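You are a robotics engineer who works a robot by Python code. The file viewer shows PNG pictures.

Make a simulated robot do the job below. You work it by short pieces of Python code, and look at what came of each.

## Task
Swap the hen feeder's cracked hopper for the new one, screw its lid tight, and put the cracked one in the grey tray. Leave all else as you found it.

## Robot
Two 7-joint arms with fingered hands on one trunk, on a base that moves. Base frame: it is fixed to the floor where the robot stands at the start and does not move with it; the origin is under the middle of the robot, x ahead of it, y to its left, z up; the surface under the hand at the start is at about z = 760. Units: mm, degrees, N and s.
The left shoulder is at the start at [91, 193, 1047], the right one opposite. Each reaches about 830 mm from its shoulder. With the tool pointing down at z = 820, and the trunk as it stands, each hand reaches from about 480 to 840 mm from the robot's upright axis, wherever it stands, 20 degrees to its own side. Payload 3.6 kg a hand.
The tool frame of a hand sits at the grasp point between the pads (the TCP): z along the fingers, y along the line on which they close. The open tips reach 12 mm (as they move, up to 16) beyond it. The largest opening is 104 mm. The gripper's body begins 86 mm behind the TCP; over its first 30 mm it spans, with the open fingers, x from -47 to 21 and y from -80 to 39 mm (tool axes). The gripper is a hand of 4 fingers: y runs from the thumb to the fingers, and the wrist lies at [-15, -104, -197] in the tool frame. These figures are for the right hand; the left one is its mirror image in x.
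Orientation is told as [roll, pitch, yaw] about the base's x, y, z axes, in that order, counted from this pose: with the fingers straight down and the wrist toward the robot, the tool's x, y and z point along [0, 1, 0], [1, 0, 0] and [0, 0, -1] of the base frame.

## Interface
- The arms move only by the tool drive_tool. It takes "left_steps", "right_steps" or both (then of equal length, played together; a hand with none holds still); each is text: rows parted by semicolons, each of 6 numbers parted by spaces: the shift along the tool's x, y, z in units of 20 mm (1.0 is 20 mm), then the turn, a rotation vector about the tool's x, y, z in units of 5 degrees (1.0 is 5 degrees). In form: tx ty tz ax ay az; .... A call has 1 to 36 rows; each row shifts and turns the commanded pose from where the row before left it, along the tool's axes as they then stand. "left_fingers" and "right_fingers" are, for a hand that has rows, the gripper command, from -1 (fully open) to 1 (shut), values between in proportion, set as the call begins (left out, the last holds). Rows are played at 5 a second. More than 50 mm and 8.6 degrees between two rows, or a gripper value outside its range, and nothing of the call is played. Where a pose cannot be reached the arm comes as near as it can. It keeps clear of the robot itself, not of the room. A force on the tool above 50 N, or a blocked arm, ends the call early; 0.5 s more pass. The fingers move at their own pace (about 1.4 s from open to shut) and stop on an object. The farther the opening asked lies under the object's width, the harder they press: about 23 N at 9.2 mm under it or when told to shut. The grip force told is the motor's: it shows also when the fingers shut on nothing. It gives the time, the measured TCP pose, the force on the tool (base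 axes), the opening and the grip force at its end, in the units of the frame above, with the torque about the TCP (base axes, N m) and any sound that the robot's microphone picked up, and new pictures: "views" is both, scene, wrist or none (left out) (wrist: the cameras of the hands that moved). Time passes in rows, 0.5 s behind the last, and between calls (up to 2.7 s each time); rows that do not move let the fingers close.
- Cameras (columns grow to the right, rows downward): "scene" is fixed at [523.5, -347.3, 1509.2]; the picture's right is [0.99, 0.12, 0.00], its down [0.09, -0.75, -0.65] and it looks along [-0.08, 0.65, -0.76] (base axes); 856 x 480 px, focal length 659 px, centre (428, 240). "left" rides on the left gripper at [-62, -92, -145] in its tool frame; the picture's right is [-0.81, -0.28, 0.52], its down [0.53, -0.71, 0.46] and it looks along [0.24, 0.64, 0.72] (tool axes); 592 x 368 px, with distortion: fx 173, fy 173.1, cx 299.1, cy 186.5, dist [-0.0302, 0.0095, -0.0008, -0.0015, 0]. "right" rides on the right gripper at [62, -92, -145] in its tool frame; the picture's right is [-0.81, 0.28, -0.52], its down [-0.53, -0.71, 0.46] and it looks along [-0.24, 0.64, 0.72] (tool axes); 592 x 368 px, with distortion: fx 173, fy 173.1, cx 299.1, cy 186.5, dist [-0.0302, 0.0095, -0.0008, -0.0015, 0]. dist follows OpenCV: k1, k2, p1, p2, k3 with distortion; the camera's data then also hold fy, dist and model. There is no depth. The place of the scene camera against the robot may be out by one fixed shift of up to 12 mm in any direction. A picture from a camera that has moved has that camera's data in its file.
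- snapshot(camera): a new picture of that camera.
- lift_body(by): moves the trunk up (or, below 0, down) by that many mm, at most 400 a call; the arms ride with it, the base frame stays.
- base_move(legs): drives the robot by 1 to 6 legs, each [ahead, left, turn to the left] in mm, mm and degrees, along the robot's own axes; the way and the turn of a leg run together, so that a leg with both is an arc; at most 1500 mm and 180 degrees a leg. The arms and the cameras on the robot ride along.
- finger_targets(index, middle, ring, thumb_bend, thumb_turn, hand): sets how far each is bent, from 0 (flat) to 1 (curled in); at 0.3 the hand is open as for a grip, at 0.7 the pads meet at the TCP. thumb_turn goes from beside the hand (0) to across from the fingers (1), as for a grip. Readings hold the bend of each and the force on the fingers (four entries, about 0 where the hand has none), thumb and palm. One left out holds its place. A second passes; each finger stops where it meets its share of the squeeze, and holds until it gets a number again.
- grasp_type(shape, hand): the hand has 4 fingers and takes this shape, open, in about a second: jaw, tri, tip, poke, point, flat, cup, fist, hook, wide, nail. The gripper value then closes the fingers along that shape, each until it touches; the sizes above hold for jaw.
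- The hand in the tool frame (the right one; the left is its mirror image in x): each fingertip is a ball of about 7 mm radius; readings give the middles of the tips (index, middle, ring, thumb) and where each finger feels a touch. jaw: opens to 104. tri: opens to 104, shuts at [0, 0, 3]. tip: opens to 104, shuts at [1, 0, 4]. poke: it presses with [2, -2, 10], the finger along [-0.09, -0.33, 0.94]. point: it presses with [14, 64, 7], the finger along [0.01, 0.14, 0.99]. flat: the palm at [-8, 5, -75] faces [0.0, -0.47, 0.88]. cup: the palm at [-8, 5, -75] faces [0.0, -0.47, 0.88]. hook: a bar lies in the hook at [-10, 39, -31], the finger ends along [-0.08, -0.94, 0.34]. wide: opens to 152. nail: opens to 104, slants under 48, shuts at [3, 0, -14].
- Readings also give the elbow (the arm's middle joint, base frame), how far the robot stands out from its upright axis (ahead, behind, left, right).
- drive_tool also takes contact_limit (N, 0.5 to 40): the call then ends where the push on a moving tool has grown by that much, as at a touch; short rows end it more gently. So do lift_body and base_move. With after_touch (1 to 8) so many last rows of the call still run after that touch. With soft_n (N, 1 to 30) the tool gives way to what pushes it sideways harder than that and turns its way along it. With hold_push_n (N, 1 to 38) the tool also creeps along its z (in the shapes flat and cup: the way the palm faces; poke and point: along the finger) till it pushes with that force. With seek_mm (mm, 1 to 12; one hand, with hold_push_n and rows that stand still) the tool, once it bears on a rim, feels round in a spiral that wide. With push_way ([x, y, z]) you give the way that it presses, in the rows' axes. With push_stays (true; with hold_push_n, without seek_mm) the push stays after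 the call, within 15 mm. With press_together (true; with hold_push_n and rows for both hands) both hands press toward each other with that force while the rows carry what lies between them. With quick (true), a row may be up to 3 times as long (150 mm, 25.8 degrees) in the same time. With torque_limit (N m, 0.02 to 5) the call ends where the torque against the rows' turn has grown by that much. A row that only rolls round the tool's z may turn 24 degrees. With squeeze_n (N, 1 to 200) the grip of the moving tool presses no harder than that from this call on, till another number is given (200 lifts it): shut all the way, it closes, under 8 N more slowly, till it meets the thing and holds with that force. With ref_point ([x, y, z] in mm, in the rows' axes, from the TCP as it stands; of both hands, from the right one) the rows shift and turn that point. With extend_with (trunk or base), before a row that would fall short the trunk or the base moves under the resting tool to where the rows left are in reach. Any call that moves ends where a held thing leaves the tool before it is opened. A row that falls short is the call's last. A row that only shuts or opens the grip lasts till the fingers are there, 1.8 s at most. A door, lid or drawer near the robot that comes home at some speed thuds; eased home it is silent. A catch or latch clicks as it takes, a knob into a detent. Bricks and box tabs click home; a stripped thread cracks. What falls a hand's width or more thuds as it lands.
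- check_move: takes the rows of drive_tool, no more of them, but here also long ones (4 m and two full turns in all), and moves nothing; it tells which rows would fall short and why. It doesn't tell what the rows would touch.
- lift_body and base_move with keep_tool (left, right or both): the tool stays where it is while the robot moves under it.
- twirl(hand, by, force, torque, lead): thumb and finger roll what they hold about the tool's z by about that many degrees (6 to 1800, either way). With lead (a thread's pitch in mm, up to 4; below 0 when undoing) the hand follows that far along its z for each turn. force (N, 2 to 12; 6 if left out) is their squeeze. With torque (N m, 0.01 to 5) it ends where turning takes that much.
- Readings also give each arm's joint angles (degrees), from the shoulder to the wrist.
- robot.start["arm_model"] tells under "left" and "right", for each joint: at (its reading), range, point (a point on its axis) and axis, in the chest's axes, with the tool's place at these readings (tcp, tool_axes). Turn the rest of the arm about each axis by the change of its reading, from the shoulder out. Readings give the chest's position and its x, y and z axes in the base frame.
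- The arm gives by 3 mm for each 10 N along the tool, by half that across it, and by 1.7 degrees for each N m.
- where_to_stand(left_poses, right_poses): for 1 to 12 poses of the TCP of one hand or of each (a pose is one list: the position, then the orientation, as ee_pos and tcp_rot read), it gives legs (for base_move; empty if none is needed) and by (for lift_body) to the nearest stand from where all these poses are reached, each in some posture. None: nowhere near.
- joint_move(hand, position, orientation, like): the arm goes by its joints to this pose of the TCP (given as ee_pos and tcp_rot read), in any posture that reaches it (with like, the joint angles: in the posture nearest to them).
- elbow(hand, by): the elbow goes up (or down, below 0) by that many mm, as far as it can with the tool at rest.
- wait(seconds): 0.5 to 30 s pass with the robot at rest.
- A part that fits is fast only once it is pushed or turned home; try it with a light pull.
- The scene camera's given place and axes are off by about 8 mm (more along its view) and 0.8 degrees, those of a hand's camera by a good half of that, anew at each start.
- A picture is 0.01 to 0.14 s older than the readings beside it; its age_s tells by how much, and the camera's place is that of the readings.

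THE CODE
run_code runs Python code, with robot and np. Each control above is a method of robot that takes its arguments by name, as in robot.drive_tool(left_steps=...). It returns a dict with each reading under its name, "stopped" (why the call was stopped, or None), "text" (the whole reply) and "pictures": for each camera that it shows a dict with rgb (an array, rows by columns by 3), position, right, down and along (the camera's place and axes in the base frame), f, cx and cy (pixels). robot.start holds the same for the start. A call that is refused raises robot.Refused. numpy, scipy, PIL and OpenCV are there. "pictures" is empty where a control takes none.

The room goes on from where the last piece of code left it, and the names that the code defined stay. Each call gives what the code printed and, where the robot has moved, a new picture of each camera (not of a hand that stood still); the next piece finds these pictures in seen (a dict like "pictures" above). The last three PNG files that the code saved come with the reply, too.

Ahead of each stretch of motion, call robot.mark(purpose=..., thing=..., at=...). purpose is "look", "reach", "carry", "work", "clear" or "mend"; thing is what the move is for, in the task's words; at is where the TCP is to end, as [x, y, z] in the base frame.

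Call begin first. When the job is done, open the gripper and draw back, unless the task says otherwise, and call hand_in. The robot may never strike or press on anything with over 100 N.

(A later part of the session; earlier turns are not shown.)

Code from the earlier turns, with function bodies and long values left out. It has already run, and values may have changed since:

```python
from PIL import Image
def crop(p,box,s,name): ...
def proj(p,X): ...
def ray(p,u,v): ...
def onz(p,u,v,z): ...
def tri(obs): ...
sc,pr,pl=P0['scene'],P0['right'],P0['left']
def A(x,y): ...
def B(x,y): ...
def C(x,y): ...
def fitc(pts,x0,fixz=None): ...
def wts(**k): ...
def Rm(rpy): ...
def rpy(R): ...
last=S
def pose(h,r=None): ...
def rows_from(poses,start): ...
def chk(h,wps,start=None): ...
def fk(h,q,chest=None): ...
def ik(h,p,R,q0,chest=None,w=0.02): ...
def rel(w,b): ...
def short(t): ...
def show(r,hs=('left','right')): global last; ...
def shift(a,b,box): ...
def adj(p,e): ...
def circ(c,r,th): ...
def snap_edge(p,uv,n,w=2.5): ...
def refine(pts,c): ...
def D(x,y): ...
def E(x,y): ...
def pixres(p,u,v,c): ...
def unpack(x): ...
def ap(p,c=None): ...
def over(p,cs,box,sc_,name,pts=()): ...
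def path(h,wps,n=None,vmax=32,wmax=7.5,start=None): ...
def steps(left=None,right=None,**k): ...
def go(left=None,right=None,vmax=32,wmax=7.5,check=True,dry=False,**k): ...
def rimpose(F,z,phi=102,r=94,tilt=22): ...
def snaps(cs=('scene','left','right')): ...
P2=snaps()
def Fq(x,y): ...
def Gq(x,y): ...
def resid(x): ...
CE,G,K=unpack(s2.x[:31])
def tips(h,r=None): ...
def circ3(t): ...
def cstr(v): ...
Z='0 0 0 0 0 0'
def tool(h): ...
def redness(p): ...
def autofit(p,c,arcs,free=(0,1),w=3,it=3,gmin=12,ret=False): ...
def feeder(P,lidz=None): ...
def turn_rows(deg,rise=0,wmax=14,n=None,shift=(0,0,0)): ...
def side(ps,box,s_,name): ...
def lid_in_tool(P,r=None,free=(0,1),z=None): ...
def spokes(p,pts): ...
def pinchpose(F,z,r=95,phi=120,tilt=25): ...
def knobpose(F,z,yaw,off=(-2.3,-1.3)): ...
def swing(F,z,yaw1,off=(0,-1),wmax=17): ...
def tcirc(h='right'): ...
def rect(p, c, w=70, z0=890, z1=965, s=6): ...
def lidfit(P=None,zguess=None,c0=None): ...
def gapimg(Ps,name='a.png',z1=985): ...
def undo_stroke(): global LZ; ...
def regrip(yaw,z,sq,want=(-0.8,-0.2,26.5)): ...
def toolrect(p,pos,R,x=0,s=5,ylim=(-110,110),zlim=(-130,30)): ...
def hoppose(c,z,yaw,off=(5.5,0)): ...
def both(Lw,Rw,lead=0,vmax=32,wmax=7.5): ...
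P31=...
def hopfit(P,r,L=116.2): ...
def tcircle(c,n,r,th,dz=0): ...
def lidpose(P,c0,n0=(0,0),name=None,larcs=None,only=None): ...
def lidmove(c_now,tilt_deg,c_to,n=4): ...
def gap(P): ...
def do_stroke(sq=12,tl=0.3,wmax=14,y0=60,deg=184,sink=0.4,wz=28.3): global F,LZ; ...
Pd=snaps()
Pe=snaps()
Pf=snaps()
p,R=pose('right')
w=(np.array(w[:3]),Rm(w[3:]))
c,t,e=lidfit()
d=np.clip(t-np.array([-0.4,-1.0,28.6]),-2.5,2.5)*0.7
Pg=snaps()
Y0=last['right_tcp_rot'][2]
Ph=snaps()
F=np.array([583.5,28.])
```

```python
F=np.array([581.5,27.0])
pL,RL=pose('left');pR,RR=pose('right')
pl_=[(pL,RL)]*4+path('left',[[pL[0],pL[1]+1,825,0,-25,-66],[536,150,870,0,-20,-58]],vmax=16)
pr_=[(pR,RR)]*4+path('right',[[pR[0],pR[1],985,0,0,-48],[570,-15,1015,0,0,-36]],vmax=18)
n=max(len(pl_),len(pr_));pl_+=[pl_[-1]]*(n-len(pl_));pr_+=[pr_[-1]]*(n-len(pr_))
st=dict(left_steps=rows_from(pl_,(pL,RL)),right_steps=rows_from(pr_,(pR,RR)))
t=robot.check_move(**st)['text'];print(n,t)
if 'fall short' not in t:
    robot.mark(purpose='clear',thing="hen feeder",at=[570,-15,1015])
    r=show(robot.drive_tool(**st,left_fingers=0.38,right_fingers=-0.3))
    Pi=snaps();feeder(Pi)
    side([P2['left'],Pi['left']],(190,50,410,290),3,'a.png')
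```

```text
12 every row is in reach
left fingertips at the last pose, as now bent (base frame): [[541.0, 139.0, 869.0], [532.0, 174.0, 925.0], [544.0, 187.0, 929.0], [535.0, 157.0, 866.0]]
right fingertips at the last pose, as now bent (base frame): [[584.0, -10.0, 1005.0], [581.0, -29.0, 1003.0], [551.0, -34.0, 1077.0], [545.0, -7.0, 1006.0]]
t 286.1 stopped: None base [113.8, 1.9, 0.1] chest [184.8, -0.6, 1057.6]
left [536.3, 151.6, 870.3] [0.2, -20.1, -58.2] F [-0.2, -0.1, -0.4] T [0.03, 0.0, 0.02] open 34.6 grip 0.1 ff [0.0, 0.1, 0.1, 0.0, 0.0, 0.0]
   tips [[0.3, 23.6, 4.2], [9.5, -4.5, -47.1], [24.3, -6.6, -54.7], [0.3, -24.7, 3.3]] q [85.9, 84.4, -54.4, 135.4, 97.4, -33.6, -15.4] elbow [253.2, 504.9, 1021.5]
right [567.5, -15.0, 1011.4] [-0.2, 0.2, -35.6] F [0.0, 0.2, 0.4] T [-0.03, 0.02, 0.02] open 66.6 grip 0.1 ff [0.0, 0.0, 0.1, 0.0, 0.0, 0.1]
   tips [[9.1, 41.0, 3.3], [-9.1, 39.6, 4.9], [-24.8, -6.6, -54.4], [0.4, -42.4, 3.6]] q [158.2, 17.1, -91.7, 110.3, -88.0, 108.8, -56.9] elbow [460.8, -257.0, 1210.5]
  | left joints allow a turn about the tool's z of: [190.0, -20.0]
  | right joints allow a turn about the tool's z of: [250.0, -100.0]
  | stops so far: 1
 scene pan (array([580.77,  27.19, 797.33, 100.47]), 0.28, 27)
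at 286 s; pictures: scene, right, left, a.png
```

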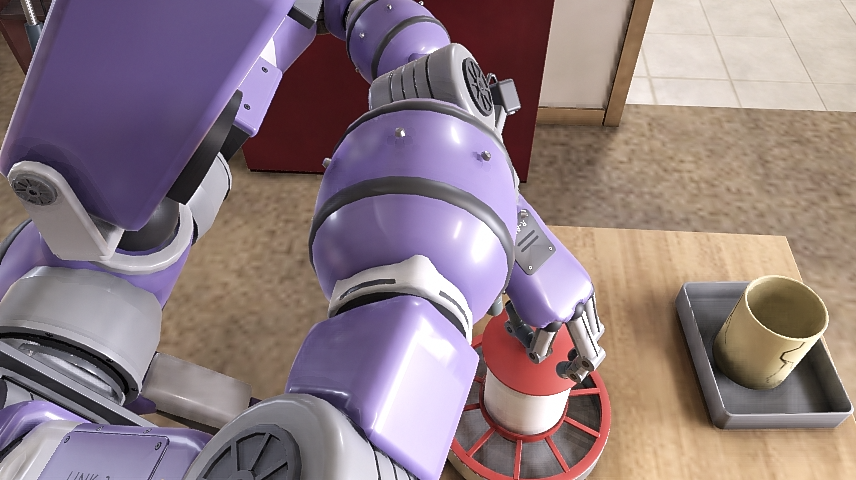

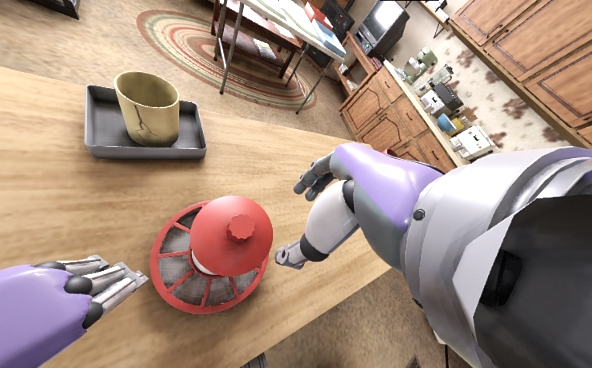

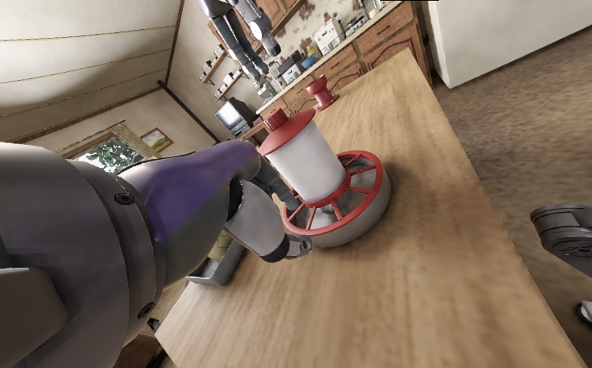

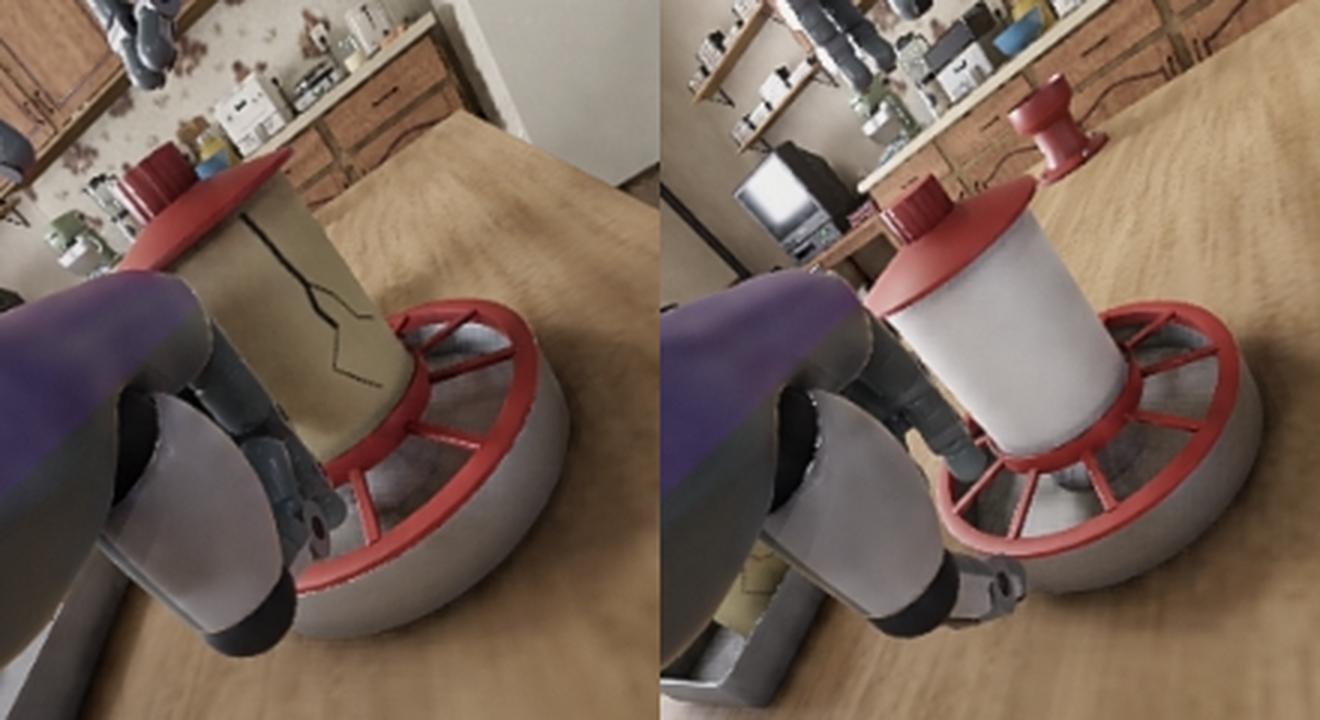

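```python
robot.mark(purpose='clear',thing="hen feeder",at=[520,-300,1020])
r=go([[535,215,930,0,-12,-38],[545,270,985,0,0,-15]],[[545,-150,1025,0,0,-18],[520,-300,1020,0,0,0]],vmax=30,left_fingers=-1,right_fingers=-1)
Pj=snaps()
for nm,P,c in(('start',P2,[584.7,50.1]),('now',Pj,[581,27])):
    p=ap(P['scene']);a=autofit(p,[*c,*G['pan'][2:]],[(-215,-135),(-50,25)],w=4);b=autofit(p,[*c,*G['lid'][2:]],[(-160,40)],w=4)
    print(nm,a,b,'lid minus pan',b[0][:2]-a[0][:2])
side([sc,Pj['scene']],(430,270,630,480),3.5,'a.png');crop(Pj['scene'],(660,250,856,440),4,'b.png');side([P31['right'],Pj['right']],(0,0,300,200),2.5,'c.png')
```

```text
12 rows
t 289.1 stopped: None base [113.9, 1.9, 0.1] chest [184.5, 0.4, 1057.8]
left [546.6, 271.2, 985.4] [-0.1, 0.1, -15.0] F [-0.5, -1.0, -0.1] T [0.02, -0.04, 0.01] open 94.9 grip 0.0 ff [0.0, 0.0, 0.0, 0.0, 0.0, 0.1]
   tips [[0.2, 54.3, 3.8], [9.5, -4.5, -47.1], [24.3, -6.6, -54.7], [0.2, -60.0, 1.6]] q [105.0, 80.2, -37.2, 129.9, 88.1, -86.2, 33.1] elbow [273.6, 496.9, 1042.9]
right [520.8, -300.1, 1020.6] [0.1, -0.3, -0.3] F [0.7, 0.6, 0.8] T [0.03, 0.01, -0.01] open 98.6 grip 0.1 ff [0.1, 0.0, 0.1, 0.1, 0.0, 0.0]
   tips [[9.8, 58.5, 3.6], [-9.1, 59.3, 3.6], [-24.8, -6.6, -54.4], [-0.3, -58.9, 1.5]] q [152.6, 85.6, -78.1, 131.5, -89.5, 91.9, -133.9] elbow [246.8, -498.0, 1074.7]
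  | left joints allow a turn about the tool's z of: [170.0, -90.0]
  | right joints allow a turn about the tool's z of: [50.0, -30.0]
  | stops so far: 1
start (array([584.89,  50.75, 797.33, 100.47]), 0.16, 39) (array([584.24,  49.9 , 919.51,  54.56]), 0.16, 50) lid minus pan [-0.65 -0.86]
now (array([581.03,  27.32, 797.33, 100.47]), 0.21, 39) (array([580.73,  25.75, 919.51,  54.56]), 0.21, 50) lid minus pan [-0.29 -1.57]
at 289 s; pictures: scene, right, left, a.png, b.png, c.png
```

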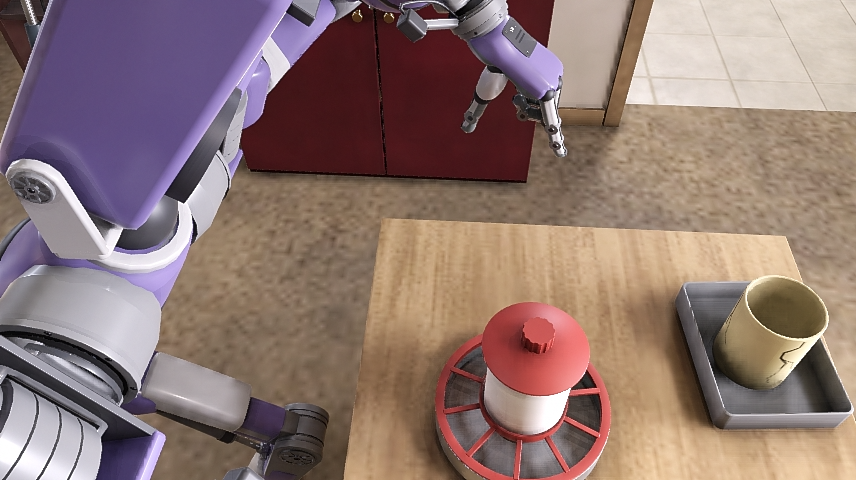

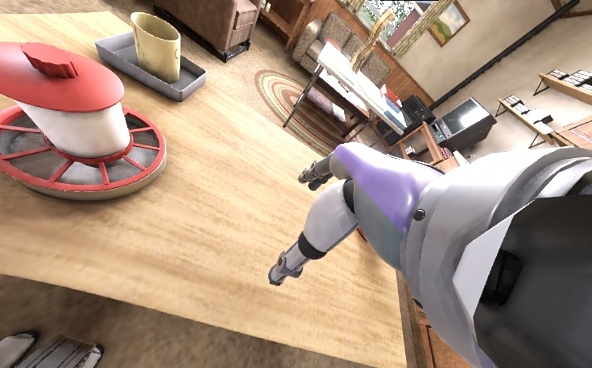

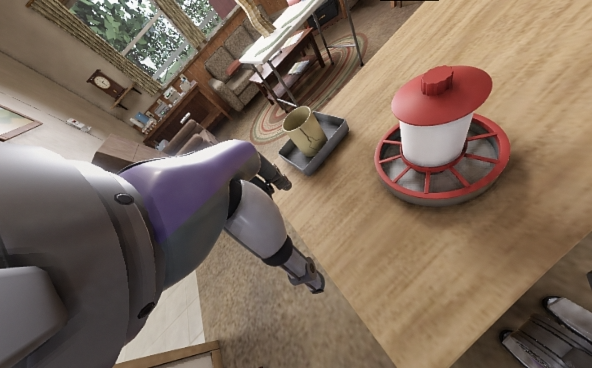

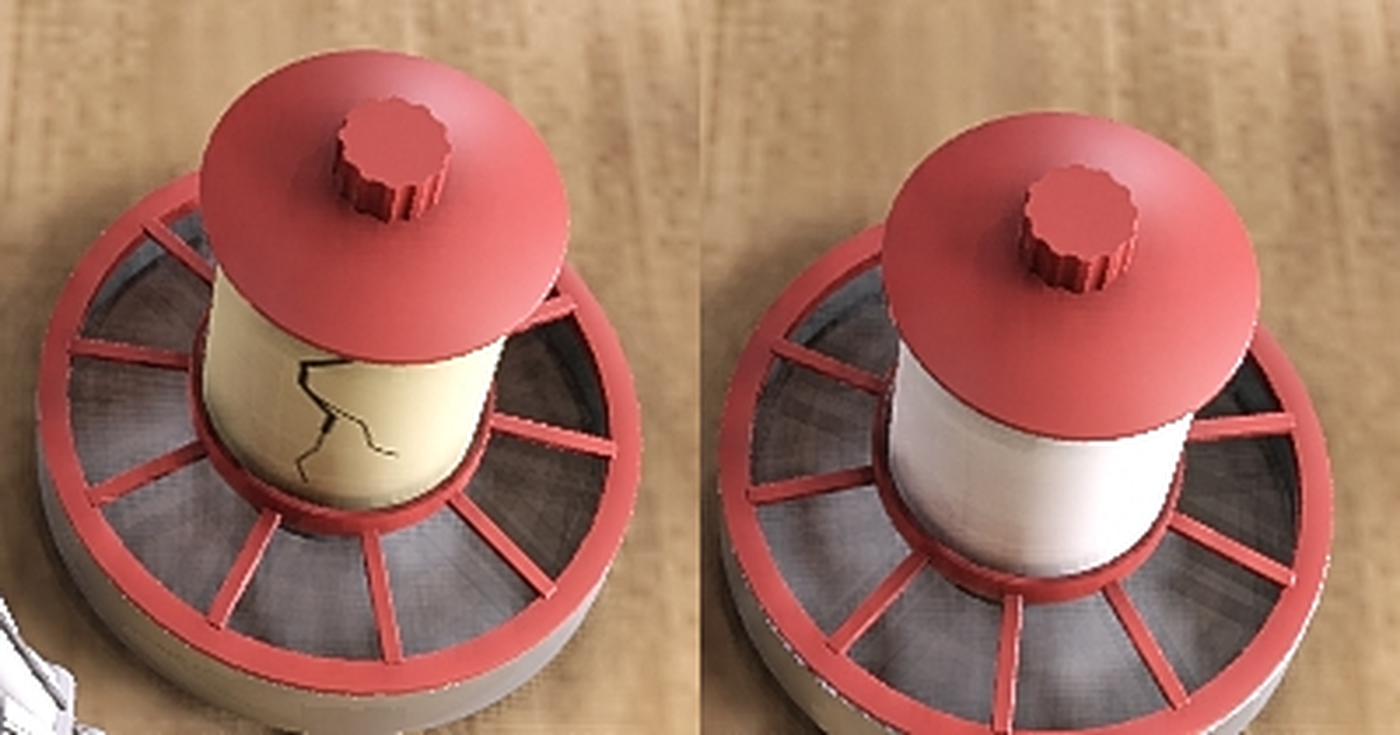

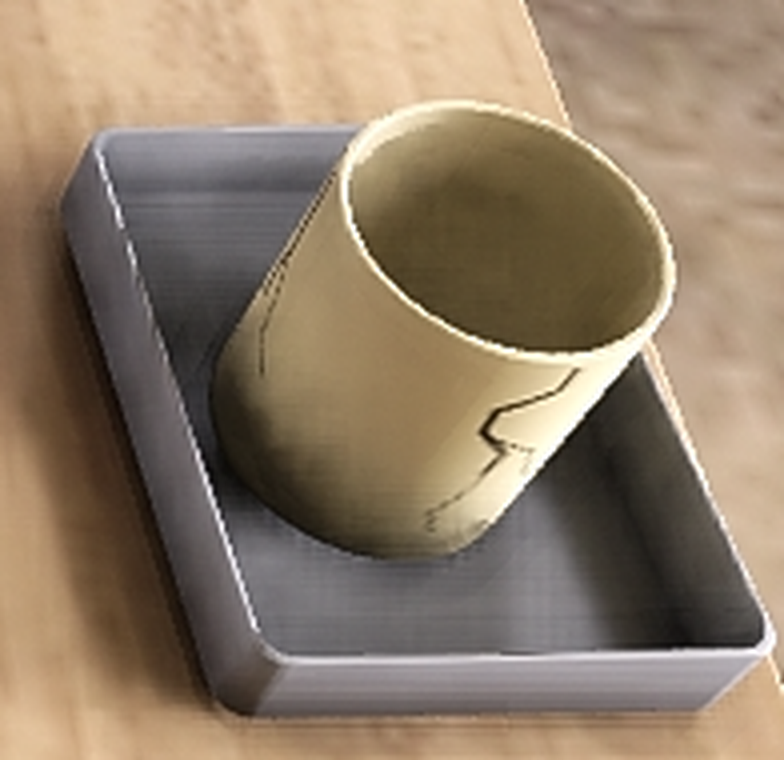

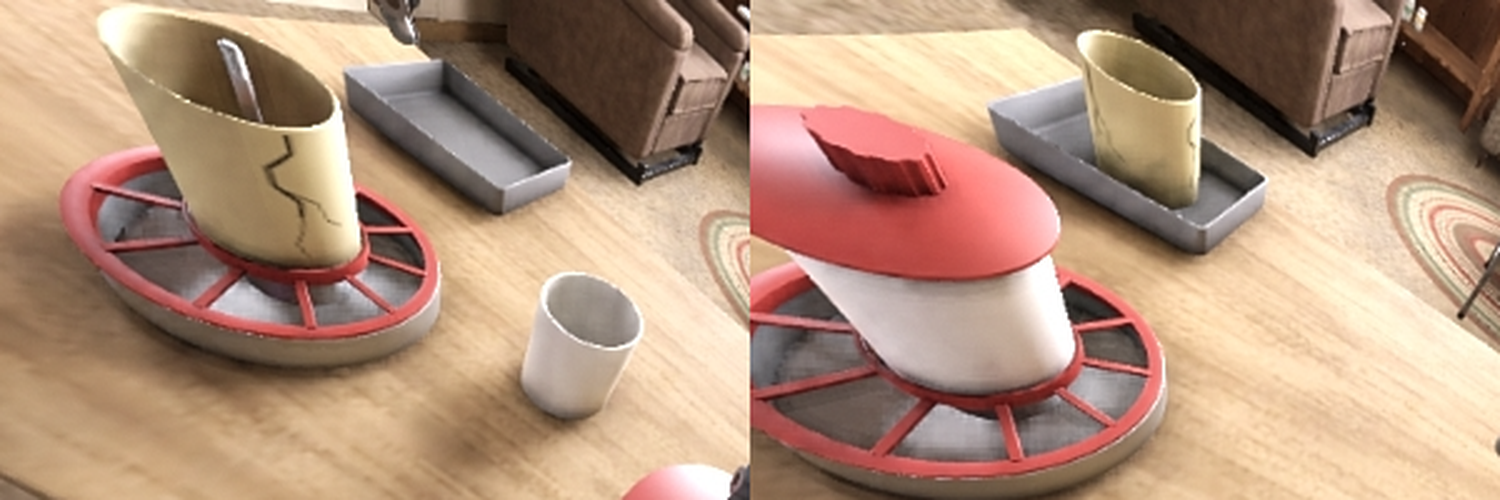

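Request:
hand_in()

```text
Handed in.
```

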